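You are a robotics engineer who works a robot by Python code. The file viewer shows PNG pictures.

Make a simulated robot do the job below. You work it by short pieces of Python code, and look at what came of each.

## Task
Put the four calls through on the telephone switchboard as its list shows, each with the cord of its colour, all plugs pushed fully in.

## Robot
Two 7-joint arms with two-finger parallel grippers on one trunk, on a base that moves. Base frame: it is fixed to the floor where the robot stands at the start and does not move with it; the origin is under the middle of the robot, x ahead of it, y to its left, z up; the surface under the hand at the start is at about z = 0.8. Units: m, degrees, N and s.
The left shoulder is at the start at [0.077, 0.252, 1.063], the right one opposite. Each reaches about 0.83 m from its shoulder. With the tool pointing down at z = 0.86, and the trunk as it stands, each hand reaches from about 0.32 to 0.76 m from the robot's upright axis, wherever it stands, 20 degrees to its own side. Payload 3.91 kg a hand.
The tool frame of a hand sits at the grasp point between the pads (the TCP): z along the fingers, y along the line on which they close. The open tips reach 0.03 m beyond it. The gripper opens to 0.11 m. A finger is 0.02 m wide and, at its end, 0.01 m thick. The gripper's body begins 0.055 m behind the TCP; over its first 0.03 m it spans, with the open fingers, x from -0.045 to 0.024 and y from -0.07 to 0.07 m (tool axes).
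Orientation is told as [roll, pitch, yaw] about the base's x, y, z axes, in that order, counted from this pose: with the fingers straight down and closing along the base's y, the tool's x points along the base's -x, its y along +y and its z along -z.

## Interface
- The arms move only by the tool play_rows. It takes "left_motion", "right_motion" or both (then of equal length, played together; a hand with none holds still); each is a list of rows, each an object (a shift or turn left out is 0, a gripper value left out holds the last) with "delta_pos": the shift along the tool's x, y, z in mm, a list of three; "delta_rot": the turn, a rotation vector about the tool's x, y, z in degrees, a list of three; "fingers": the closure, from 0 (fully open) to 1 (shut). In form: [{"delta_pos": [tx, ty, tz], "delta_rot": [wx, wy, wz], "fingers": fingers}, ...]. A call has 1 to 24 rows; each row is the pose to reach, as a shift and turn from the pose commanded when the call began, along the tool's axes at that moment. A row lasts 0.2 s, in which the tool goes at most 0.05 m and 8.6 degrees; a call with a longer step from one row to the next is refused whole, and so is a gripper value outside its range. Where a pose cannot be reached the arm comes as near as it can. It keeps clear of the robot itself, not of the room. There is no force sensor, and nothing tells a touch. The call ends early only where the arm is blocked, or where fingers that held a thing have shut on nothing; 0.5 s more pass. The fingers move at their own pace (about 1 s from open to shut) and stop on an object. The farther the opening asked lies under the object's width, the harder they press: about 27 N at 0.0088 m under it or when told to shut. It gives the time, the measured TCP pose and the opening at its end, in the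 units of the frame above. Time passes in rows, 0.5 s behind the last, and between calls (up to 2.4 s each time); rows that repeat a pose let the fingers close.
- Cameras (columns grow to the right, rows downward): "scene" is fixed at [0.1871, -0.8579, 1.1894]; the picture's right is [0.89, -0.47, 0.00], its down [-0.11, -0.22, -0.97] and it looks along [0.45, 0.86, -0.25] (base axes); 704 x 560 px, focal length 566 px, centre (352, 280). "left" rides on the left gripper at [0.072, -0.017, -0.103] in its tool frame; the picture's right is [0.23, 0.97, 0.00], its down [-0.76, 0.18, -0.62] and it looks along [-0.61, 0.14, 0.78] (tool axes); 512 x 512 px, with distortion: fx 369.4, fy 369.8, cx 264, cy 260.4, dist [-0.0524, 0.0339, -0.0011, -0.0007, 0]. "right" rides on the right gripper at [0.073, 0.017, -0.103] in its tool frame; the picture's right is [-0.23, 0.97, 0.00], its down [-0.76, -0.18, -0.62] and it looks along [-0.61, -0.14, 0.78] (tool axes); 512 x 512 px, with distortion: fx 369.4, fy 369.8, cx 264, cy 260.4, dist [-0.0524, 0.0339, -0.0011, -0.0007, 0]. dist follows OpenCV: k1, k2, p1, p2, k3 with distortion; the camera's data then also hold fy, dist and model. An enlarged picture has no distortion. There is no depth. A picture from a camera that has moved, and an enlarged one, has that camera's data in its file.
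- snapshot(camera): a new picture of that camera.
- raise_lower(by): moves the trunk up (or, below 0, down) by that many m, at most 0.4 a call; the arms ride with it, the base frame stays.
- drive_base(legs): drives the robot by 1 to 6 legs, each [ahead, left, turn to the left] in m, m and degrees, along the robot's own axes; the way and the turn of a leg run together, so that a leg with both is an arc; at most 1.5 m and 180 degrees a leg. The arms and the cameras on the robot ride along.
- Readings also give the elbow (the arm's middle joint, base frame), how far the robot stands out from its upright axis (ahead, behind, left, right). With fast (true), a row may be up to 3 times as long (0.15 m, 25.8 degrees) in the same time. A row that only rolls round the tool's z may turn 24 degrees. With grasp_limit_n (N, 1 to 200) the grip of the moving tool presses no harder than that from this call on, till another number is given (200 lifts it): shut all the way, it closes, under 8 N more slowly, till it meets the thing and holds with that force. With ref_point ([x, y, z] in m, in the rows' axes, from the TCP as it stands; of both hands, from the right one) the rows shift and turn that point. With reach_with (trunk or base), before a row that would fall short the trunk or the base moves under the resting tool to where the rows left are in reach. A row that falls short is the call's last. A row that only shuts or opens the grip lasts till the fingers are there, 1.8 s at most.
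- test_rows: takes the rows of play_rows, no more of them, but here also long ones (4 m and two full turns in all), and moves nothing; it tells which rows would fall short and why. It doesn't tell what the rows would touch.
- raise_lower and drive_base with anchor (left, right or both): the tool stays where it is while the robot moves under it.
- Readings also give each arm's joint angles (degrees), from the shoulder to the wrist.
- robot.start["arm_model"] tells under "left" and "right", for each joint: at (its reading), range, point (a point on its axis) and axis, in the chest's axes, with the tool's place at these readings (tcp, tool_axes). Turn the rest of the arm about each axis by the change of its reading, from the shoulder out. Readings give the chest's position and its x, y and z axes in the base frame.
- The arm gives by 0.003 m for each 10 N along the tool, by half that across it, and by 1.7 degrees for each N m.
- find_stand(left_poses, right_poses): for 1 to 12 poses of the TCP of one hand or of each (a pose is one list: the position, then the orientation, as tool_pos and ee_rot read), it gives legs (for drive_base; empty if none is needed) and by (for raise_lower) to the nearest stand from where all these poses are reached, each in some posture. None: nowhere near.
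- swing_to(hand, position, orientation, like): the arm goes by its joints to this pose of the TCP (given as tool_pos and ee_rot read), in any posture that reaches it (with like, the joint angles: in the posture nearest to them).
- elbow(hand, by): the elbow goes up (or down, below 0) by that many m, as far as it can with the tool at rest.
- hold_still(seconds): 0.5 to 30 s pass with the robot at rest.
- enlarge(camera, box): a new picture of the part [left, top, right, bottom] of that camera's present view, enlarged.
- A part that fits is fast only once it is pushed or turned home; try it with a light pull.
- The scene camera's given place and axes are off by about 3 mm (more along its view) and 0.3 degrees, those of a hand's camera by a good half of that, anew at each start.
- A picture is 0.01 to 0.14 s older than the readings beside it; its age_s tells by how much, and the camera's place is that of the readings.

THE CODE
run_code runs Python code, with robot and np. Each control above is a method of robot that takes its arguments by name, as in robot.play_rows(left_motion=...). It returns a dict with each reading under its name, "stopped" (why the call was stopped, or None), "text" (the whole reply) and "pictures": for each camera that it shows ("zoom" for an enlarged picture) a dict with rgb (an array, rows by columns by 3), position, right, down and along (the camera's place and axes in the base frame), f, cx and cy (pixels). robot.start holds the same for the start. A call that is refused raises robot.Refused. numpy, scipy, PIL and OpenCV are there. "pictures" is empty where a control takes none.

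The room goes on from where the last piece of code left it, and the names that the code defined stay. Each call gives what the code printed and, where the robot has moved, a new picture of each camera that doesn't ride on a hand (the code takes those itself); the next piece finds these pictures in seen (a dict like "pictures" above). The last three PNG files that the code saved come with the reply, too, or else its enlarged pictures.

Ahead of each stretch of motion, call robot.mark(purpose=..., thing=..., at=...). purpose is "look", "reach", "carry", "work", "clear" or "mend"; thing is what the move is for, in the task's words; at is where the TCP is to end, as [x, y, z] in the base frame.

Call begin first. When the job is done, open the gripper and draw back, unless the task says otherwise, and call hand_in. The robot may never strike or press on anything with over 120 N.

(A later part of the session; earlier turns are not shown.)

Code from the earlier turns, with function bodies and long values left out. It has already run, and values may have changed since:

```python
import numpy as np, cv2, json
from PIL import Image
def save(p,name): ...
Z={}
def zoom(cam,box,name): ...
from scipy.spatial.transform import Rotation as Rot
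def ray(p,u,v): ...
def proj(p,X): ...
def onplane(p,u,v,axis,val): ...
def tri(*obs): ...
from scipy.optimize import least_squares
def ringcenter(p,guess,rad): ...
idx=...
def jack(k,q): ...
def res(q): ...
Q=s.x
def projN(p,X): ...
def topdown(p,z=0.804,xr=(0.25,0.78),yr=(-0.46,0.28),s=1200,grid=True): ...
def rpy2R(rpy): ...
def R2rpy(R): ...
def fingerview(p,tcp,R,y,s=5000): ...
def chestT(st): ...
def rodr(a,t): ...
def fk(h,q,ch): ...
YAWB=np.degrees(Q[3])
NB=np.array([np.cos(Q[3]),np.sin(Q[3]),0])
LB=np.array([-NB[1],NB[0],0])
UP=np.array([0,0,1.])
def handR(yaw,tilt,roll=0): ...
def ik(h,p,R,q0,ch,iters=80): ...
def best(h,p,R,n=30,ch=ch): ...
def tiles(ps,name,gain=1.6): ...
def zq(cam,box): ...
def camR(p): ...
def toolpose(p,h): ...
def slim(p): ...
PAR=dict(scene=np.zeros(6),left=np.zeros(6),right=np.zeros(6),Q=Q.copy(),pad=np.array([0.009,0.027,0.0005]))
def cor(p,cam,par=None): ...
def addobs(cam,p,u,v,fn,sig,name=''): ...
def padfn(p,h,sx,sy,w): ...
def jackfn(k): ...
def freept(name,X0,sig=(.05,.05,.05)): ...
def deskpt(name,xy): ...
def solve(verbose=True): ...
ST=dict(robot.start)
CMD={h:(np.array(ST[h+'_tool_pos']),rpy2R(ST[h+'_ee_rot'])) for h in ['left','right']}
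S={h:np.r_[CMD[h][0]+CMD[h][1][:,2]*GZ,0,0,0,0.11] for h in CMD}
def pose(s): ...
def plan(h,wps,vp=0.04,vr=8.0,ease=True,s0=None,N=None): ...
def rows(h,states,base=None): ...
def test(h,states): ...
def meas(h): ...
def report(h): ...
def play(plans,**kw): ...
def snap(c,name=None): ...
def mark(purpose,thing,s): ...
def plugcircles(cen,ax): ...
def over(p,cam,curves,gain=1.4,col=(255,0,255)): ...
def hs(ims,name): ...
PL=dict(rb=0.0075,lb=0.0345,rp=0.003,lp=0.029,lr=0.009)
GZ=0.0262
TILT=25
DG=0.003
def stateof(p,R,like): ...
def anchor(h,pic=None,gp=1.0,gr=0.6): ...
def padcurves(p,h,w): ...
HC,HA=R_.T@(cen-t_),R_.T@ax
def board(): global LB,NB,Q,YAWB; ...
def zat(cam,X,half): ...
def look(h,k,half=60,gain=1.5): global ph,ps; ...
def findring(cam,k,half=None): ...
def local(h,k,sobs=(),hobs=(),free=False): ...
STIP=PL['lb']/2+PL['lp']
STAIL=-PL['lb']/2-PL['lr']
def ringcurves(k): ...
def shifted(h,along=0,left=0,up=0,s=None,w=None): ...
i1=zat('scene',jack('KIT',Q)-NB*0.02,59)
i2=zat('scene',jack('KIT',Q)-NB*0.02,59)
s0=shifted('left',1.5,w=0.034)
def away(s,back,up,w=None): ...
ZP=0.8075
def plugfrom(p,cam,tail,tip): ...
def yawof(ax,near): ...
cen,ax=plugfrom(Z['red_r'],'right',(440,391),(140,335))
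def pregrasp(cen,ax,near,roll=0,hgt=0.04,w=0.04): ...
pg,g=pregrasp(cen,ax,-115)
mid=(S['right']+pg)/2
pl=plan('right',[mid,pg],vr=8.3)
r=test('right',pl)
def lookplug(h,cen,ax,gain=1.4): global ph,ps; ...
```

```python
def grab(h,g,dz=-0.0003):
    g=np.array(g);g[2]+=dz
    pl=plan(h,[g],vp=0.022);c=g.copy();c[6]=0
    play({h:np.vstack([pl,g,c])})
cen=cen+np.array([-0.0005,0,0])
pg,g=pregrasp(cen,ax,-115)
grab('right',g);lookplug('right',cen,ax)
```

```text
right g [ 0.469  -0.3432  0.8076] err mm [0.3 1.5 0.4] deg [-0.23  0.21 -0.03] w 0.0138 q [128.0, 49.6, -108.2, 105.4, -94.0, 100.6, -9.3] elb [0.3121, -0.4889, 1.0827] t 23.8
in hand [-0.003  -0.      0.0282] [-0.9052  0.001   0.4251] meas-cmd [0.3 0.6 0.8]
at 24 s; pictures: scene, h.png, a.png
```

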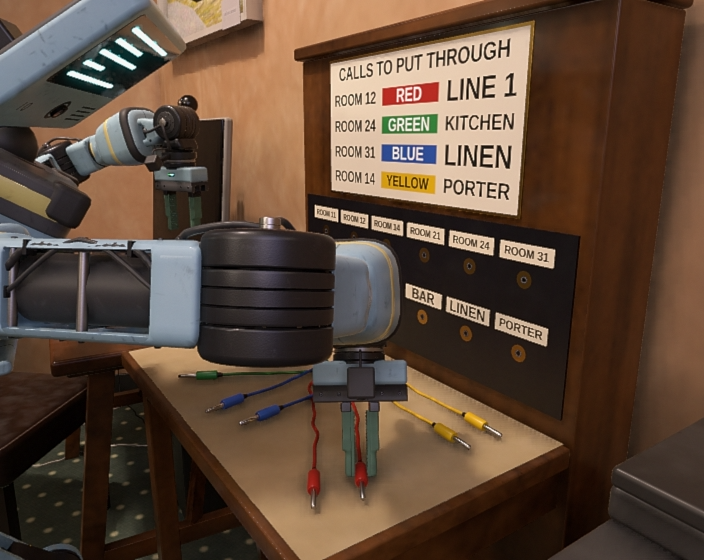

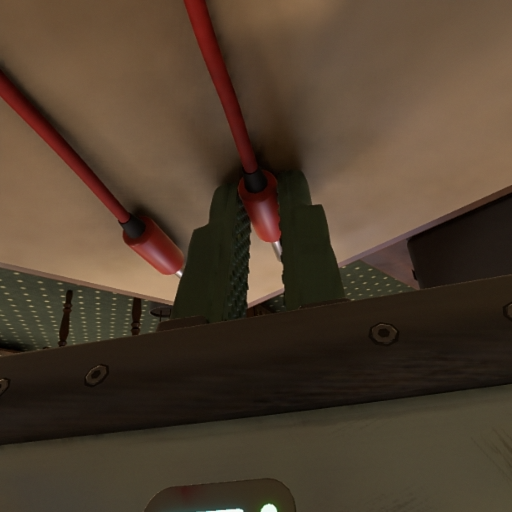

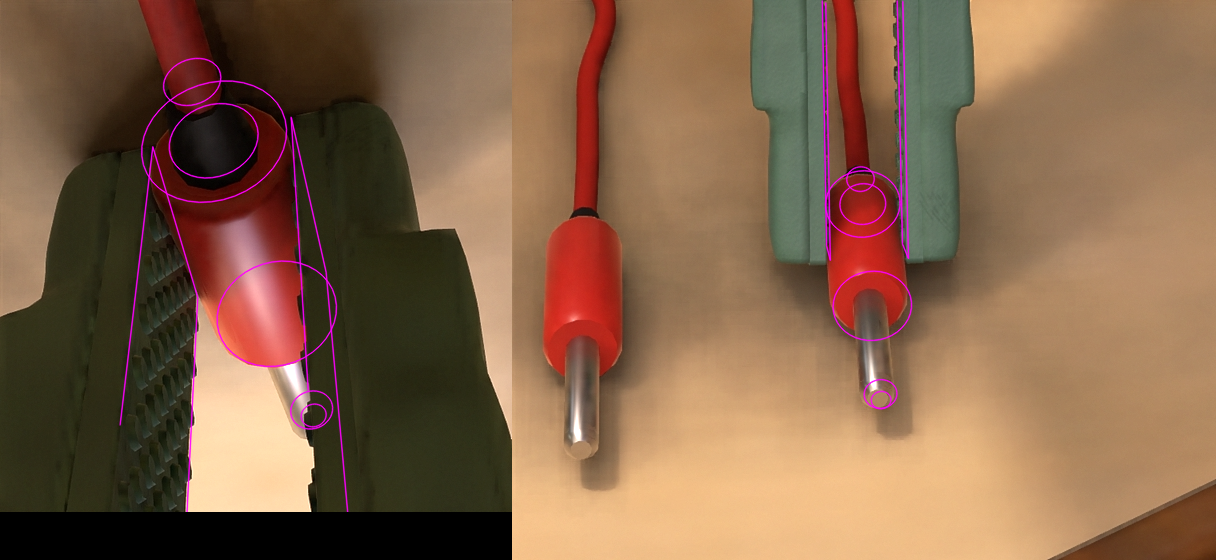

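```python
def inhand(h,pic,vrel,vtip,HC0=None):
    global HC,HA
    t,R=toolpose(pic,h);q=cor(pic,h);tt=np.radians(TILT)
    a0=np.array([-np.cos(tt),0,np.sin(tt)]);u0=np.array([-np.sin(tt),0,-np.cos(tt)])
    c0=R.T@(cen-t) if HC0 is None else np.array(HC0);c0[1]=0
    def m(x): return c0+u0*x[0]/1000,a0*np.cos(np.radians(x[1]))+u0*np.sin(np.radians(x[1]))
    def f(x):
        hc,ha=m(x);cv=plugcircles(t+R@hc,R@ha)
        return [projN(q,cv[4])[:,1].max()-vrel,max(projN(q,cv[0])[:,1].max(),projN(q,cv[1])[:,1].max())-vtip]
    s=least_squares(f,[0.,0.]);HC,HA=m(s.x);print('up mm, pitch',s.x,'HC',HC,'HA',HA)
    hs([over(pic,h,plugcircles(t+R@HC,R@HA),1.6),over(pic,h,[],1.6)],'ih.png')
inhand('right',ph,189,440)
def prepose(k,roll,gap=0.008):
    R=handR(YAWB,TILT,roll);tip=R@(HC+HA*STIP-np.array([0,0,GZ]))
    return np.r_[jack(k,PAR['Q'])-NB*gap-tip,YAWB,TILT,roll,0]
pre=prepose('L1',25,0.009)
s=S['right']
pl=plan('right',[s+[0.003,0.012,0.06,5,-2,0,0],[0.48,-0.14,0.99,-55,18,6,0],[0.515,0.08,0.95,-15,23,19,0],pre+np.r_[-NB*0.04-LB*0.01+UP*0.005,-3,0,-1,0],pre],vr=8.3,vp=0.042)
print(pl);r=test('right',pl);r=test('right',np.vstack([pl,shifted('right',45,s=pre)]))
```

```text
up mm, pitch [1.5638 0.1922] HC [-0.0037  0.      0.0268] HA [-0.9077  0.      0.4196]
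[[   0.4698   -0.3419    0.8288 -113.9875   24.2964    0.        0.    ]
 [   0.4718   -0.3326    0.8673 -110.3009   22.9979    0.        0.    ]
 [   0.4735   -0.3124    0.901  -103.1703   21.7008    0.2859    0.    ]
 [   0.4745   -0.2882    0.9269  -95.4032   20.6628    0.8939    0.    ]
 [   0.4753   -0.2626    0.9472  -87.633    19.8237    1.6527    0.    ]
 [   0.476    -0.2359    0.9636  -79.8657   19.1357    2.5196    0.    ]
 [   0.4769   -0.2078    0.9764  -72.102    18.5893    3.4827    0.    ]
 [   0.478    -0.1783    0.9855  -64.3409   18.1984    4.5473    0.    ]
 [   0.4796   -0.1468    0.9898  -56.5805   18.0067    5.7376    0.    ]
 [   0.4822   -0.1108    0.9887  -48.8564   18.2206    7.3296    0.    ]
 [   0.4864   -0.0701    0.984   -41.4485   18.9706    9.5677    0.    ]
 [   0.4919   -0.0294    0.9771  -34.5895   19.9782   12.0325    0.    ]
 [   0.4985    0.0108    0.9687  -27.8519   21.0985   14.5902    0.    ]
 [   0.5069    0.0506    0.9587  -20.838    22.226    17.1461    0.    ]
 [   0.5179    0.0883    0.9469  -13.1712   23.2116   19.5109    0.    ]
 [   0.5351    0.1204    0.9286   -5.4363   24.1437   21.514     0.    ]
 [   0.5584    0.1477    0.9101    1.3965   24.8628   23.2493    0.    ]
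 [   0.5909    0.1678    0.9006    5.8555   25.       24.5706    0.    ]
 [   0.6117    0.174     0.8989    7.0575   25.       25.        0.    ]]
19 every row is in reach
20 every row is in reach
at 24 s; pictures: scene, ih.png
```

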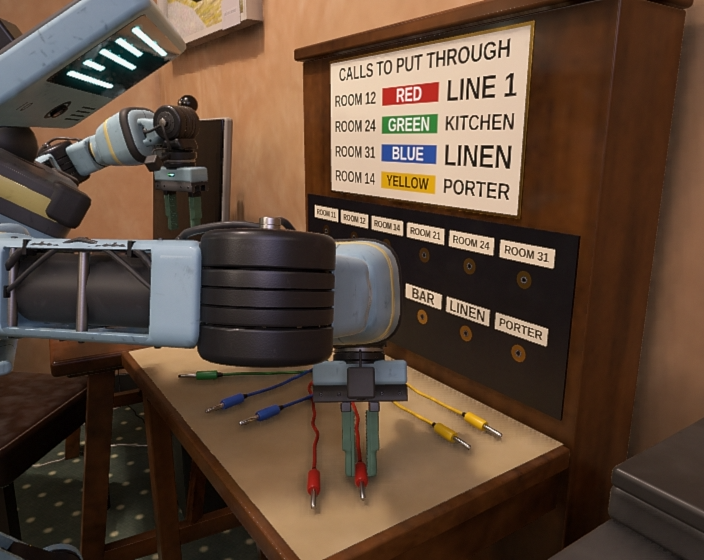

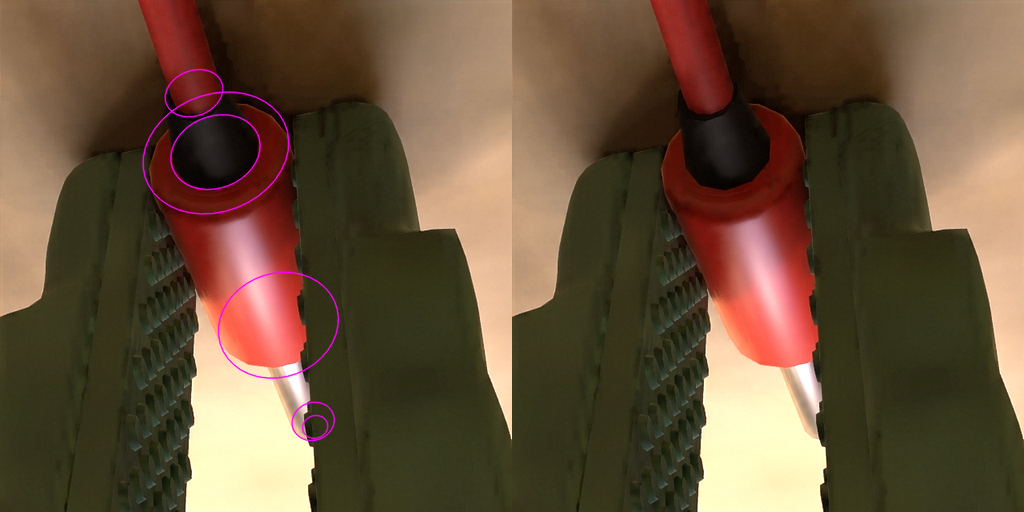

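```python
mark('carry','red cord plug to LINE 1',shifted('right',38,s=pre));play({'right':pl})
d,axx,rings=local('right','L1');look('right','L1')
```

```text
right g [0.6113 0.1737 0.8973] err mm [-0.3 -0.3 -1.5] deg [-0.11  0.13  0.04] w 0.0138 q [124.5, -3.4, -90.9, 68.5, -102.4, 58.2, -105.3] elb [0.4084, -0.2024, 1.0729] t 28.1
x [0. 0. 0. 0. 0. 0. 0. 0. 0. 0. 0.] res []
FIT tip-jack along,left,up mm [-7.15 -0.5  -1.34] axis yaw,pitch err [0.03 0.07]
tip-jack along,left,up mm [-7.15 -0.5  -1.34] axis yaw,pitch err [0.03 0.07] meas-cmd [ 2.  -0.4 -1.2]
at 28 s; pictures: scene, h.png, a.png, b.png
```

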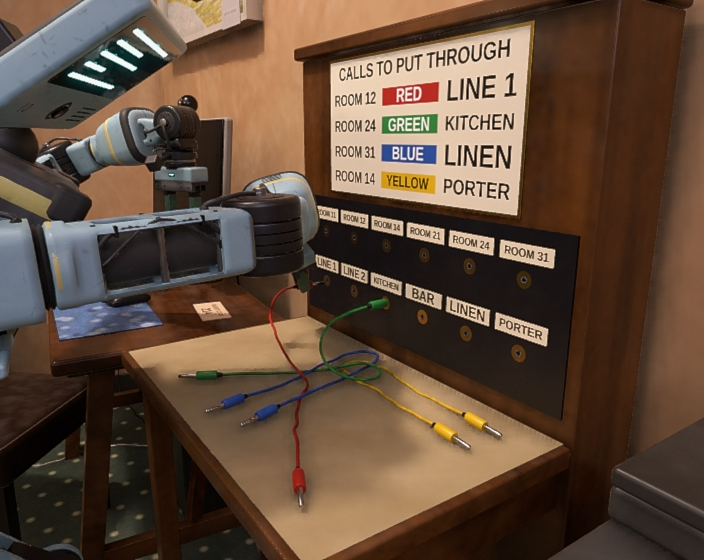

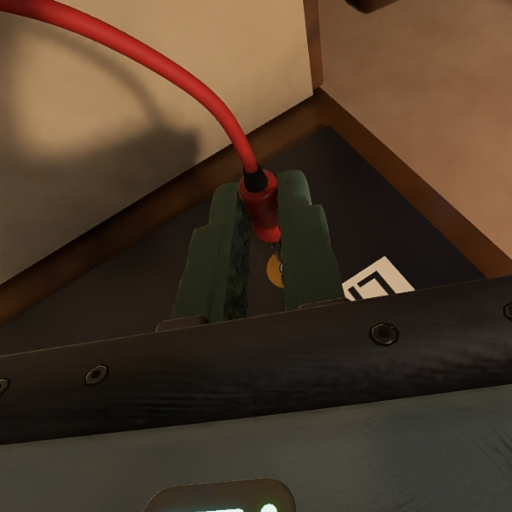

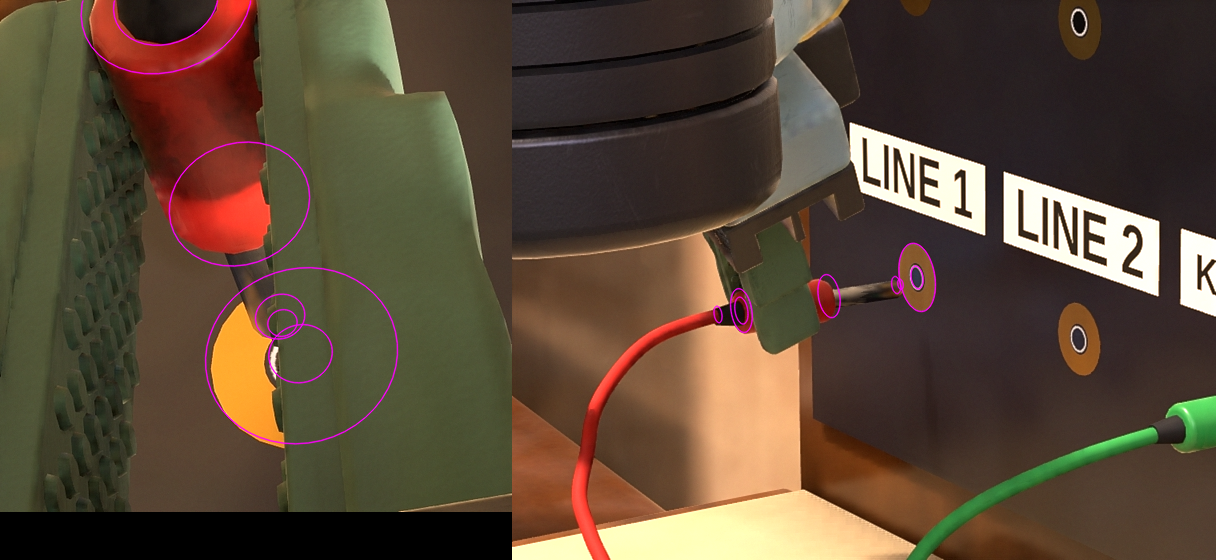

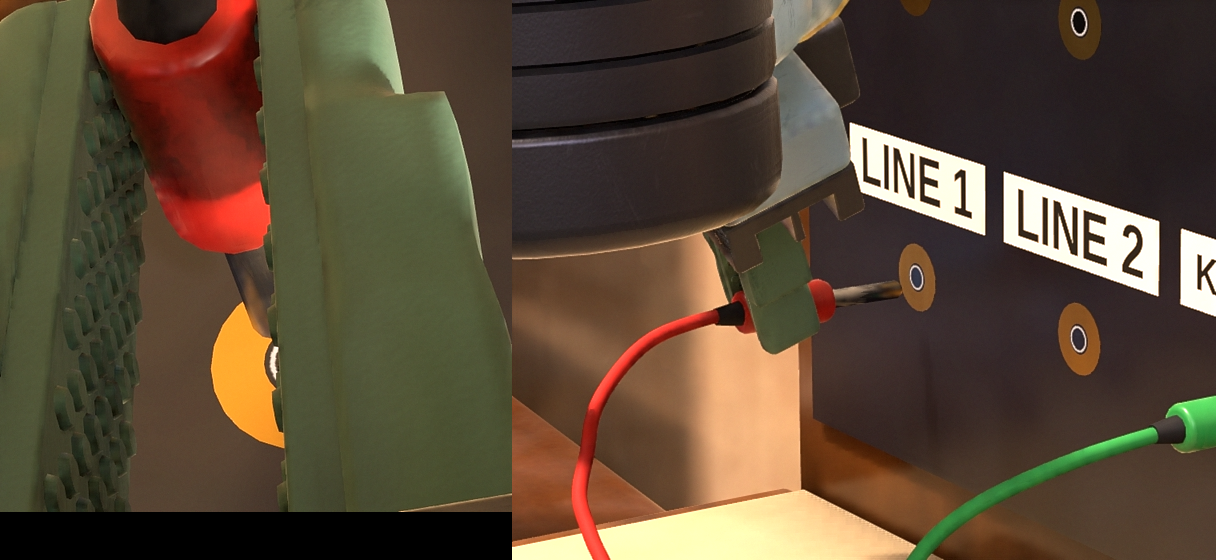

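```python
from scipy.spatial import cKDTree
def partring(cam,k):
    J=jack(k,PAR['Q']);z=zat(cam,J,45);q=cor(z,cam)
    t=np.linspace(0,2*np.pi,1500)[:,None];rc=projN(q,J+0.0120*(np.cos(t)*LB+np.sin(t)*UP)).astype(np.float32);e0=cv2.fitEllipse(rc)
    hsv=cv2.cvtColor(cv2.GaussianBlur(z['rgb'],(0,0),1.0),cv2.COLOR_RGB2HSV)
    m=np.zeros(hsv.shape[:2],np.uint8);cv2.ellipse(m,(e0[0],(e0[1][0]*1.4,e0[1][1]*1.4),e0[2]),1,-1);m=m>0
    o=(hsv[...,0]>=11)&(hsv[...,0]<=24)&(hsv[...,1]>170)&m
    if o.sum()<500: print(' partring: too little');return None
    im=cv2.GaussianBlur(z['rgb'].astype(float),(0,0),1.0);s=im[...,0]-1.6*im[...,2]
    o=((s>np.median(s[o])/2)&(hsv[...,0]>=9)&(hsv[...,0]<=26)&m).astype(np.uint8)
    c=max(cv2.findContours(o,cv2.RETR_EXTERNAL,cv2.CHAIN_APPROX_NONE)[0],key=cv2.contourArea)[:,0,:].astype(float)
    T=cKDTree(rc);bestv=None
    for dx in range(-36,37,2):
        for dy in range(-36,37,2):
            sc=np.minimum(T.query(c[::3]-[dx,dy])[0],3).sum()
            if bestv is None or sc<bestv[0]: bestv=(sc,dx,dy)
    x=np.array(bestv[1:],float)
    for i in range(2):
        inl=T.query(c-x)[0]<2.5;x=least_squares(lambda x:T.query(c[inl]-x)[0],x,diff_step=None,x_scale=1,jac='3-point').x
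    print(' partring',k,np.round(x,1),'inliers',inl.sum(),'of',len(c))
    return z,proj(q,J)+x
def local(h,k,sobs=(),hobs=(),free=False,part=True):
    rings={kk:findring(h,kk) for kk in idx if kk!=k}
    if part: rings[k]=partring(h,k)
    rings={a:b for a,b in rings.items() if b}
    p0=snap(h);t0,R0_=toolpose(p0,h)
    def model(x):
        dR=Rot.from_rotvec(x[3:6]*np.radians(0.25)).as_matrix();t=t0+x[:3]*0.0012;R=dR@R0_
        sc=6 if free else 1
        hc=HC+x[6:9]*np.array([0.0004*sc,0.0002,0.0004*sc]);ha=Rot.from_rotvec(np.radians([0,0.4*x[9]*sc,0.3*x[10]])).apply(HA)
        return t,R,dR,t+R@hc,R@ha
    def f(x):
        t,R,dR,cen,ax=model(x);out=list(x)
        def rr(o,d,X,s): X=X-o;out.extend((X-d*(X@d))/s)
        for kk,(z,uv) in rings.items():
            o,d=ray(cor(z,h),*uv);rr(t+dR@(o-t0),dR@d,jack(kk,PAR['Q']),0.0002 if kk==k else 0.0003)
        for z,uv,s in sobs: rr(*ray(cor(z,'scene'),*uv),cen+ax*s,0.0004)
        for z,uv,s in hobs:
            o,d=ray(cor(z,h),*uv);rr(t+dR@(o-t0),dR@d,cen+ax*s,0.0002)
        return np.array(out)
    s=least_squares(f,np.zeros(11));t,R,dR,cen,ax=model(s.x)
    d=cen+ax*STIP-jack(k,PAR['Q']);d=np.array([d@NB,d@LB,d[2]])*1000
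    tc,Rc=CMD[h];dc=tc+Rc@(HC+HA*STIP)-jack(k,PAR['Q']);dc=np.array([dc@NB,dc@LB,dc[2]])*1000
    print('x',np.round(s.x,1),'res',np.round(np.linalg.norm(s.fun[11:].reshape(-1,3),axis=1),1))
    print('FIT tip-jack along,left,up mm',np.round(d,2),'axis yaw,pitch err',np.round(np.degrees([ax@LB,ax[2]]),2),'cmd',np.round(dc,1))
    return d,ax,rings
d,axx,rings=local('right','L1')
d,axx,rings=local('right','L1',[(ps,(900-512,288),STIP),(ps,(718-512,316.5),STAIL)])
tiles([rings['L1'][0]],'a.png')
```

```text
partring L1 [7.5 8.2] inliers 231 of 431
x [-0.3 -0.2 -0.7 -0.1  0.2 -0.   0.   0.   0.   0.   0. ] res [0.1]
FIT tip-jack along,left,up mm [-7.55 -0.67 -2.25] axis yaw,pitch err [0.03 0.02] cmd [-9.  0.  0.]
 partring L1 [7.5 8.2] inliers 231 of 430
x [ 0.  -0.1 -0.8 -0.1  0.4  0.   0.  -0.1  0.2  0.4  0.1] res [0.  0.5 0.3]
FIT tip-jack along,left,up mm [-7.16 -0.59 -2.65] axis yaw,pitch err [ 0.07 -0.2 ] cmd [-9.  0.  0.]
at 28 s; pictures: a.png
```

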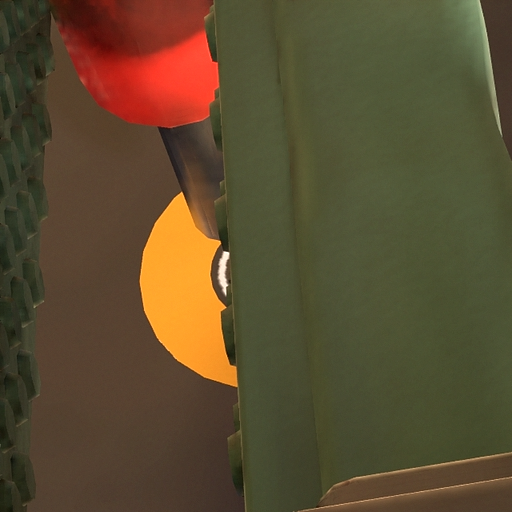

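```python
def enter(h,k,d,name,gain=0.85,depth=6.5):
    l,u=-gain*d[1],-gain*d[2];a0=-d[0]
    mark('work',name,shifted(h,a0+29.3,l,u))
    play({h:np.array([shifted(h,a_,l,u) for a_ in (a0*0.3,a0-2,a0+2,a0+depth)])})
    return local(h,k)[0]
d=enter('right','L1',d,'push red plug into LINE 1');look('right','L1')
```

```text
right g [0.6242 0.1761 0.9004] err mm [-0.9 -0.  -0.6] deg [-0.19  0.24 -0.2 ] w 0.0138 q [124.3, -5.2, -90.2, 63.6, -100.9, 58.3, -108.8] elb [0.4066, -0.1936, 1.0755] t 29.2
 partring L1 [33.5 10.6] inliers 267 of 565
x [-0.5 -1.6 -1.7 -0.2  0.4 -0.3  0.   0.   0.   0.   0. ] res [0.4]
FIT tip-jack along,left,up mm [5.26 0.37 0.47] axis yaw,pitch err [-0.19 -0.14] cmd [4.7 0.5 2.3]
tip-jack along,left,up mm [6.14 2.31 2.65] axis yaw,pitch err [-0.12 -0.04] meas-cmd [1.3 2.  0.6]
at 29 s; pictures: scene, h.png, a.png, b.png
```

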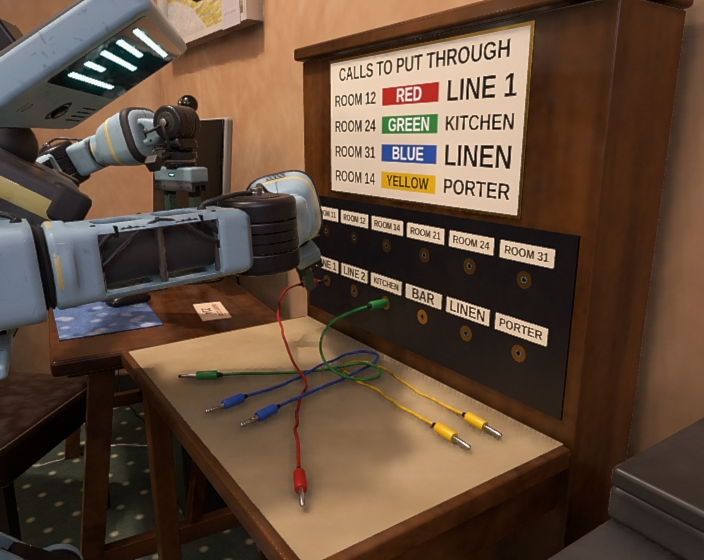

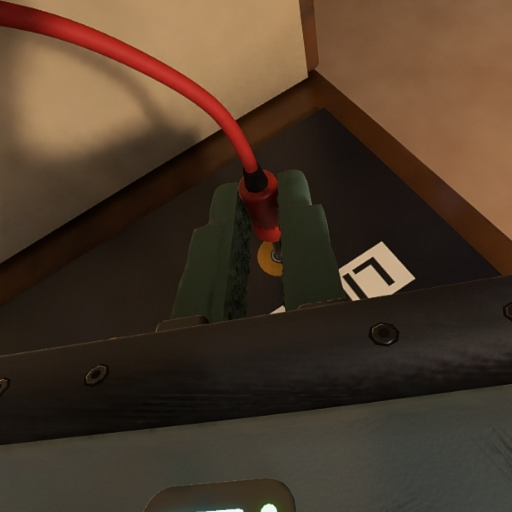

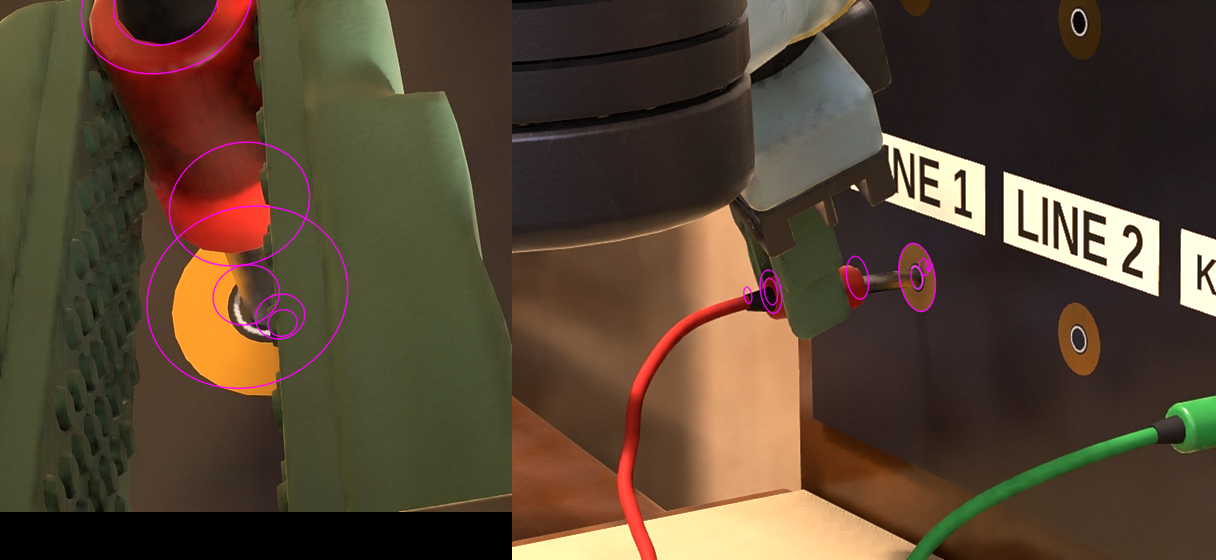

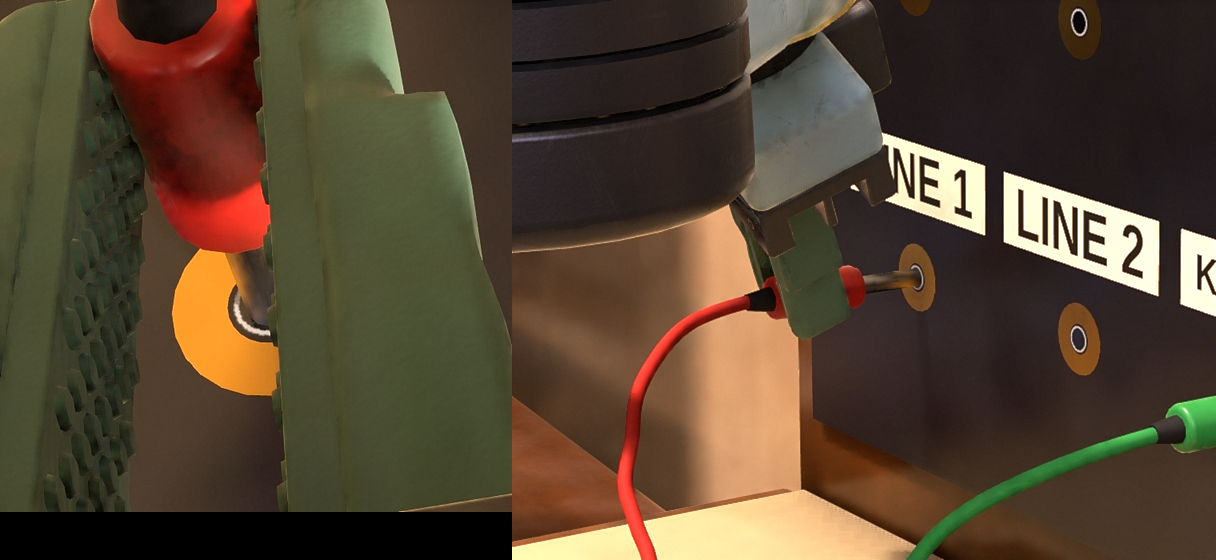

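```python
def side(k,gain=1.7):
    J=jack(k,PAR['Q']);z=zat('scene',J-NB*0.02,59);q=cor(z,'scene');sc=8000
    hh,aa=np.mgrid[0.02:-0.02:-1/sc,-0.06:0.015:1/sc]
    X=J+aa[...,None]*NB+hh[...,None]*UP;uv=projN(q,X).reshape(aa.shape+(2,)).astype(np.float32)
    im=np.ascontiguousarray(np.clip(cv2.remap(z['rgb'],uv[...,0],uv[...,1],cv2.INTER_CUBIC)*gain,0,255).astype(np.uint8))
    o=q['position']
    for cv in plugcircles(J-NB*(PL['lb']/2-0.0003),NB)[2:]:
        dd=cv-o;P=o+dd*(((J-o)@LB)/(dd@LB))[:,None];pts=np.stack([((P-J)@NB+0.06)*sc,(0.02-(P-J)[:,2])*sc],1)
        cv2.polylines(im,[np.round(pts*16).astype(np.int32)],False,(255,255,255),1,cv2.LINE_AA,4)
    cv2.putText(im,k,(5,20),0,0.7,(255,255,255),2)
    return im
def home(h,k,d,over_=5.0,pull=1.5):
    a=29.3-d[0]
    play({h:np.array([shifted(h,x) for x in (a*0.3,a*0.65,a*0.95,a+over_)])});i1=side(k)
    play({h:np.array([shifted(h,-over_*0.7),shifted(h,-over_-pull)])});i2=side(k)
    Image.fromarray(np.vstack([np.hstack([i1,i2]),np.hstack([side('KIT'),i2*0])])).save('side.png')
home('right','L1',d);snap('right','h');
```

```text
right g [0.6483 0.1791 0.9009] err mm [-5.4 -0.7 -0.1] deg [-0.17  0.53  0.11] w 0.0137 q [123.5, -8.7, -88.8, 53.6, -97.9, 58.2, -116.9] elb [0.4, -0.1723, 1.0696] t 30.3
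right g [0.6493 0.1793 0.9007] err mm [ 1.6  0.3 -0.4] deg [ 0.05 -0.28  0.02] w 0.0137 q [123.6, -8.0, -89.2, 55.5, -99.1, 57.5, -115.2] elb [0.4022, -0.1759, 1.0706] t 31.2
at 31 s; pictures: scene, side.png, h.png
```

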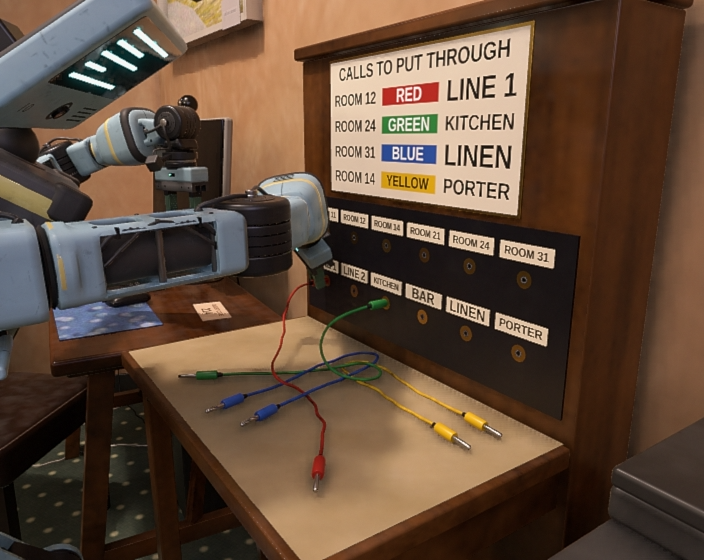

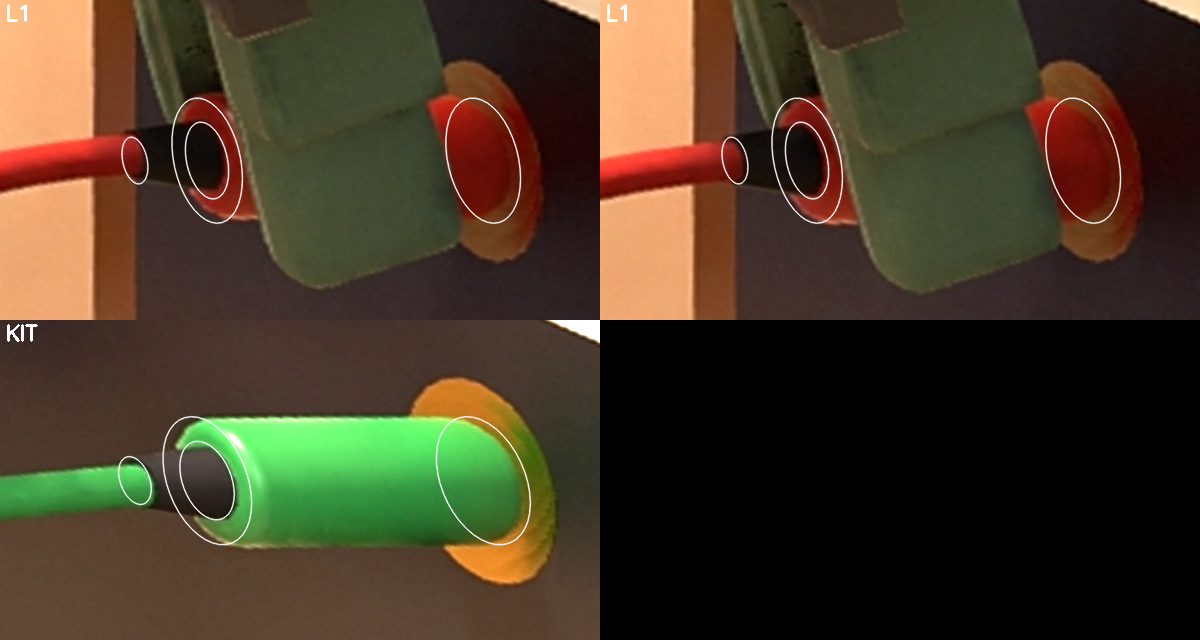

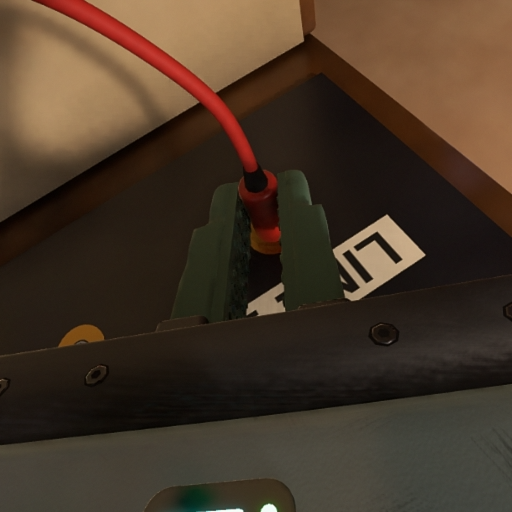

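```python
z=zq('scene',[100,90,270,235]);t,R=toolpose(snap('left'),'left')
def box(t,R,x0,x1,y,z0,z1):
    return [np.array([[x0,-y,zz],[x1,-y,zz],[x1,y,zz],[x0,y,zz],[x0,-y,zz]])@R.T+t for zz in (z0,z1)]
z2=zq('scene',[235,160,405,305]);t2,R2=toolpose(snap('right'),'right')
hs([over(z,'scene',box(t,R,-0.024,0.024,0.057,-0.055,-0.085),1.5),over(z2,'scene',box(t2,R2,-0.024,0.024,0.057,-0.055,-0.085),1.5)],'a.png')
Z['y2']=zq('scene',[415,395,515,465])
cen,ax=plugfrom(Z['yel_r'],'right',(403,312),(153,368));cY1,aY1=plugfrom(Z['yel_r'],'right',(325,164),(58,228))
hs([over(Z['y2'],'scene',plugcircles(cen,ax)+plugcircles(cY1,aY1))],'b.png')
print((jack('POR',Q)-cen)@NB)
```

```text
len 0.0725 cen [ 0.67   -0.3073  0.8075] yaw -85.4
len 0.073 cen [ 0.6148 -0.3124  0.8075] yaw -85.5
0.06008060419338828
at 31 s; pictures: a.png, b.png
```

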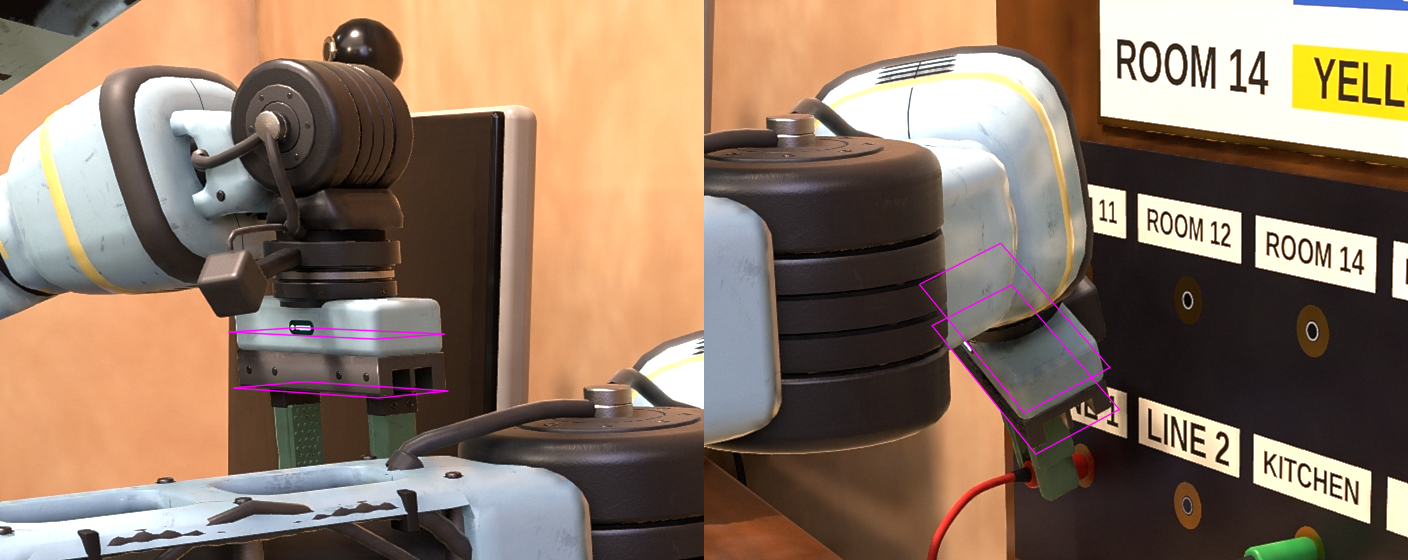

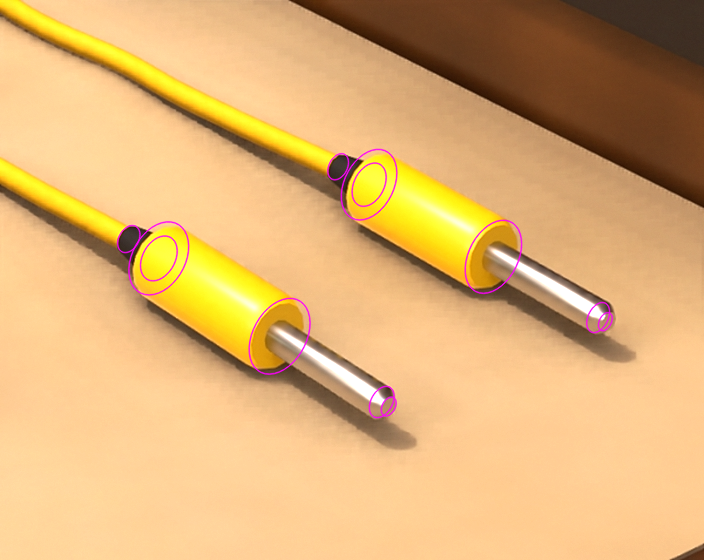

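```python
def release_to(h,name,wps,nextname,g,**kw):
    s0=shifted(h,1.5,w=0.032)
    pl=np.vstack([s0,plan(h,[away(s0,0.02,0.04)]+wps,s0=s0,**kw)]);print(pl)
    r=test(h,pl)
    return pl,'every row' in r['text']
def do_release(h,name,pl,nextname,g,n=3):
    mark('clear',name,pl[n-1]);play({h:pl[:n]})
    mark('reach',nextname,g);play({h:pl[n:]})
pg,g=pregrasp(cen,ax,-85,roll=7,w=0.03);pg[:3]-=NB*0.008
pl,ok=release_to('right','',[[0.53,0.02,0.985,-25,20,14,0.03],[0.57,-0.21,0.95,-70,23,8,0.03],pg+np.r_[-0.025,0.015,0.03,1,0,0,0],pg],'',g,vp=0.046,vr=8.3)
def clearance(pl):
    out=[]
    for s in pl:
        t,R=pose(s);pts=np.vstack(box(t,R,-0.024,0.024,0.057,-0.055,-0.105)+box(t,R,-0.045,0.024,0.018,-0.06,-0.1)+box(t,R,0.055,0.095,0.04,-0.085,-0.125))
        out.append(((jack('POR',Q)-pts)@NB).min())
    return np.round(out,3)
print(clearance(np.vstack([pl,g])))
```

```text
[[  0.649    0.1792   0.9011   7.0575  25.      25.       0.032 ]
 [  0.6404   0.1703   0.9223   7.0575  25.      25.       0.032 ]
 [  0.6167   0.1444   0.9487   5.7765  24.7085  24.4744   0.0319]
 [  0.5867   0.1144   0.9645  -0.4295  23.3865  22.0126   0.0314]
 [  0.5601   0.0847   0.9751  -8.3114  21.8972  19.0641   0.0308]
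 [  0.5406   0.056    0.9818 -16.1839  20.6906  16.3828   0.0303]
 [  0.5302   0.0242   0.985  -24.0799  20.0115  14.1919   0.03  ]
 [  0.5312  -0.0136   0.984  -31.9717  20.1149  12.7257   0.03  ]
 [  0.5349  -0.0532   0.9809 -39.8466  20.4631  11.4776   0.03  ]
 [  0.5408  -0.0939   0.976  -47.7115  20.9782  10.3884   0.03  ]
 [  0.5488  -0.135    0.9691 -55.5723  21.6169   9.432    0.03  ]
 [  0.5591  -0.1762   0.96   -63.4348  22.3465   8.5976   0.03  ]
 [  0.5728  -0.2164   0.9474 -71.2994  23.1424   7.8932   0.03  ]
 [  0.595   -0.2469   0.9238 -78.0138  24.0944   7.3782   0.03  ]
 [  0.6203  -0.27     0.8956 -82.7445  24.8261   7.0671   0.03  ]
 [  0.6465  -0.2893   0.8654 -85.0037  25.       7.       0.03  ]
 [  0.6612  -0.2973   0.8475 -85.4108  25.       7.       0.03  ]]
17 every row is in reach
[0.017 0.026 0.053 0.086 0.116 0.137 0.145 0.143 0.138 0.133 0.125 0.116
 0.103 0.082 0.056 0.03  0.016 0.009]
at 31 s; pictures: scene
```

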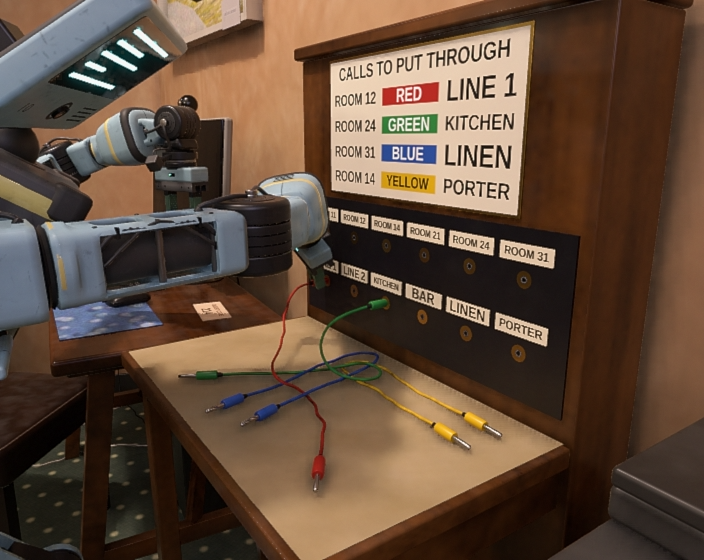

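```python
do_release('right','red cord plug in LINE 1',pl,'yellow cord plug',g)
lookplug('right',cen,ax)
Image.fromarray(np.hstack([side('L1'),side('KIT')])).save('side.png')
```

```text
right g [0.6152 0.1433 0.9485] err mm [-1.5 -1.1 -0.2] deg [-0.02 -0.04  0.11] w 0.0316 q [128.9, 0.9, -87.9, 72.0, -99.0, 62.8, -106.1] elb [0.4065, -0.228, 1.0998] t 32.4
right g [ 0.6595 -0.294   0.8457] err mm [-1.7  3.3 -1.8] deg [ 0.   -0.08 -0.2 ] w 0.0316 q [130.0, 28.1, -107.8, 71.7, -102.8, 89.3, -48.8] elb [0.3834, -0.3842, 1.0946] t 35.6
in hand [0.0046 0.0026 0.0658] [-0.9063  0.0031  0.4226] meas-cmd [ 0.5  2.  -2.8]
at 36 s; pictures: scene, h.png, a.png, side.png
```

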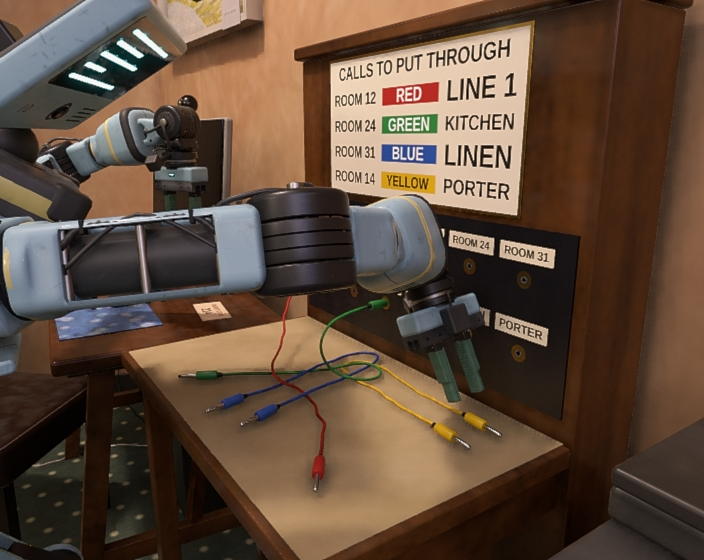

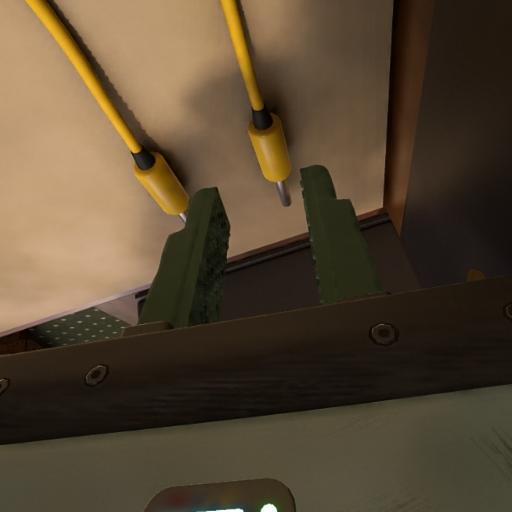

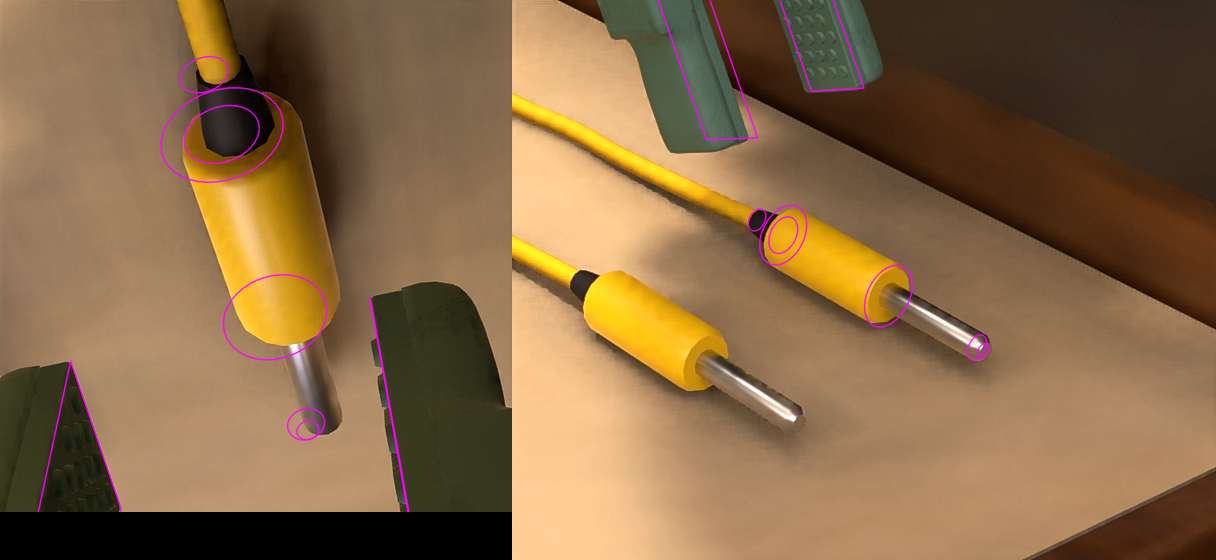

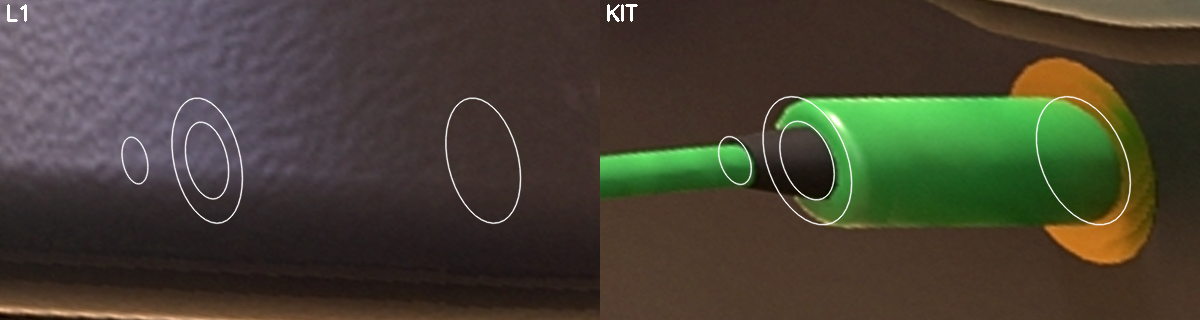

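```python
def handoffset(h,cen,ax,duv_h,duv_s=None):
    # duv_h: observed-minus-overlay of the lying plug in the hand picture; duv_s: same for the finger tips in the scene picture
    t,R=toolpose(ph,h);t2=meas(h)[0];g_=t+R[:,2]*GZ;qh=cor(ph,h);qs=cor(ps,'scene')
    def f(x):
        x=x/1000;out=list(x/0.0012)+list((t+x-t2)/0.0012)+list((proj(qh,cen-x)-proj(qh,cen)-duv_h)/2.5)
        if duv_s is not None: out+=list((proj(qs,g_+x)-proj(qs,g_)-duv_s)/2.5)
        return out
    x=least_squares(f,np.zeros(3)).x/1000;e=t+x-CMD[h][0];print('true-cmd',np.round(e*1000,1));return e
def rebase(h,e):
    CMD[h]=(CMD[h][0]+e,CMD[h][1]);S[h][:3]+=e
e=handoffset('right',cen,ax,np.array([15,-7]),np.array([-6,1]))
rebase('right',e*0.85)
g1=g.copy();g1[2]=ZP+0.0016;g1[6]=0.028;g2=g1.copy();g2[2]-=0.0008;g2[6]=0
play({'right':np.vstack([plan('right',[g1],vp=0.02),g1,g2])})
lookplug('right',cen,ax)
```

```text
true-cmd [-1.5  1.9 -2.4]
right g [ 0.67   -0.3057  0.8101] err mm [ 0.1 -1.4  1.8] deg [ 0.01 -0.17  0.34] w 0.0133 q [126.3, 27.4, -108.7, 67.8, -104.7, 85.3, -50.6] elb [0.3853, -0.3816, 1.0734] t 37.0
in hand [ 0.001  -0.001   0.0284] [-0.9066 -0.0049  0.422 ] meas-cmd [ 0.9 -3.   1.7]
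at 37 s; pictures: scene, h.png, a.png
```

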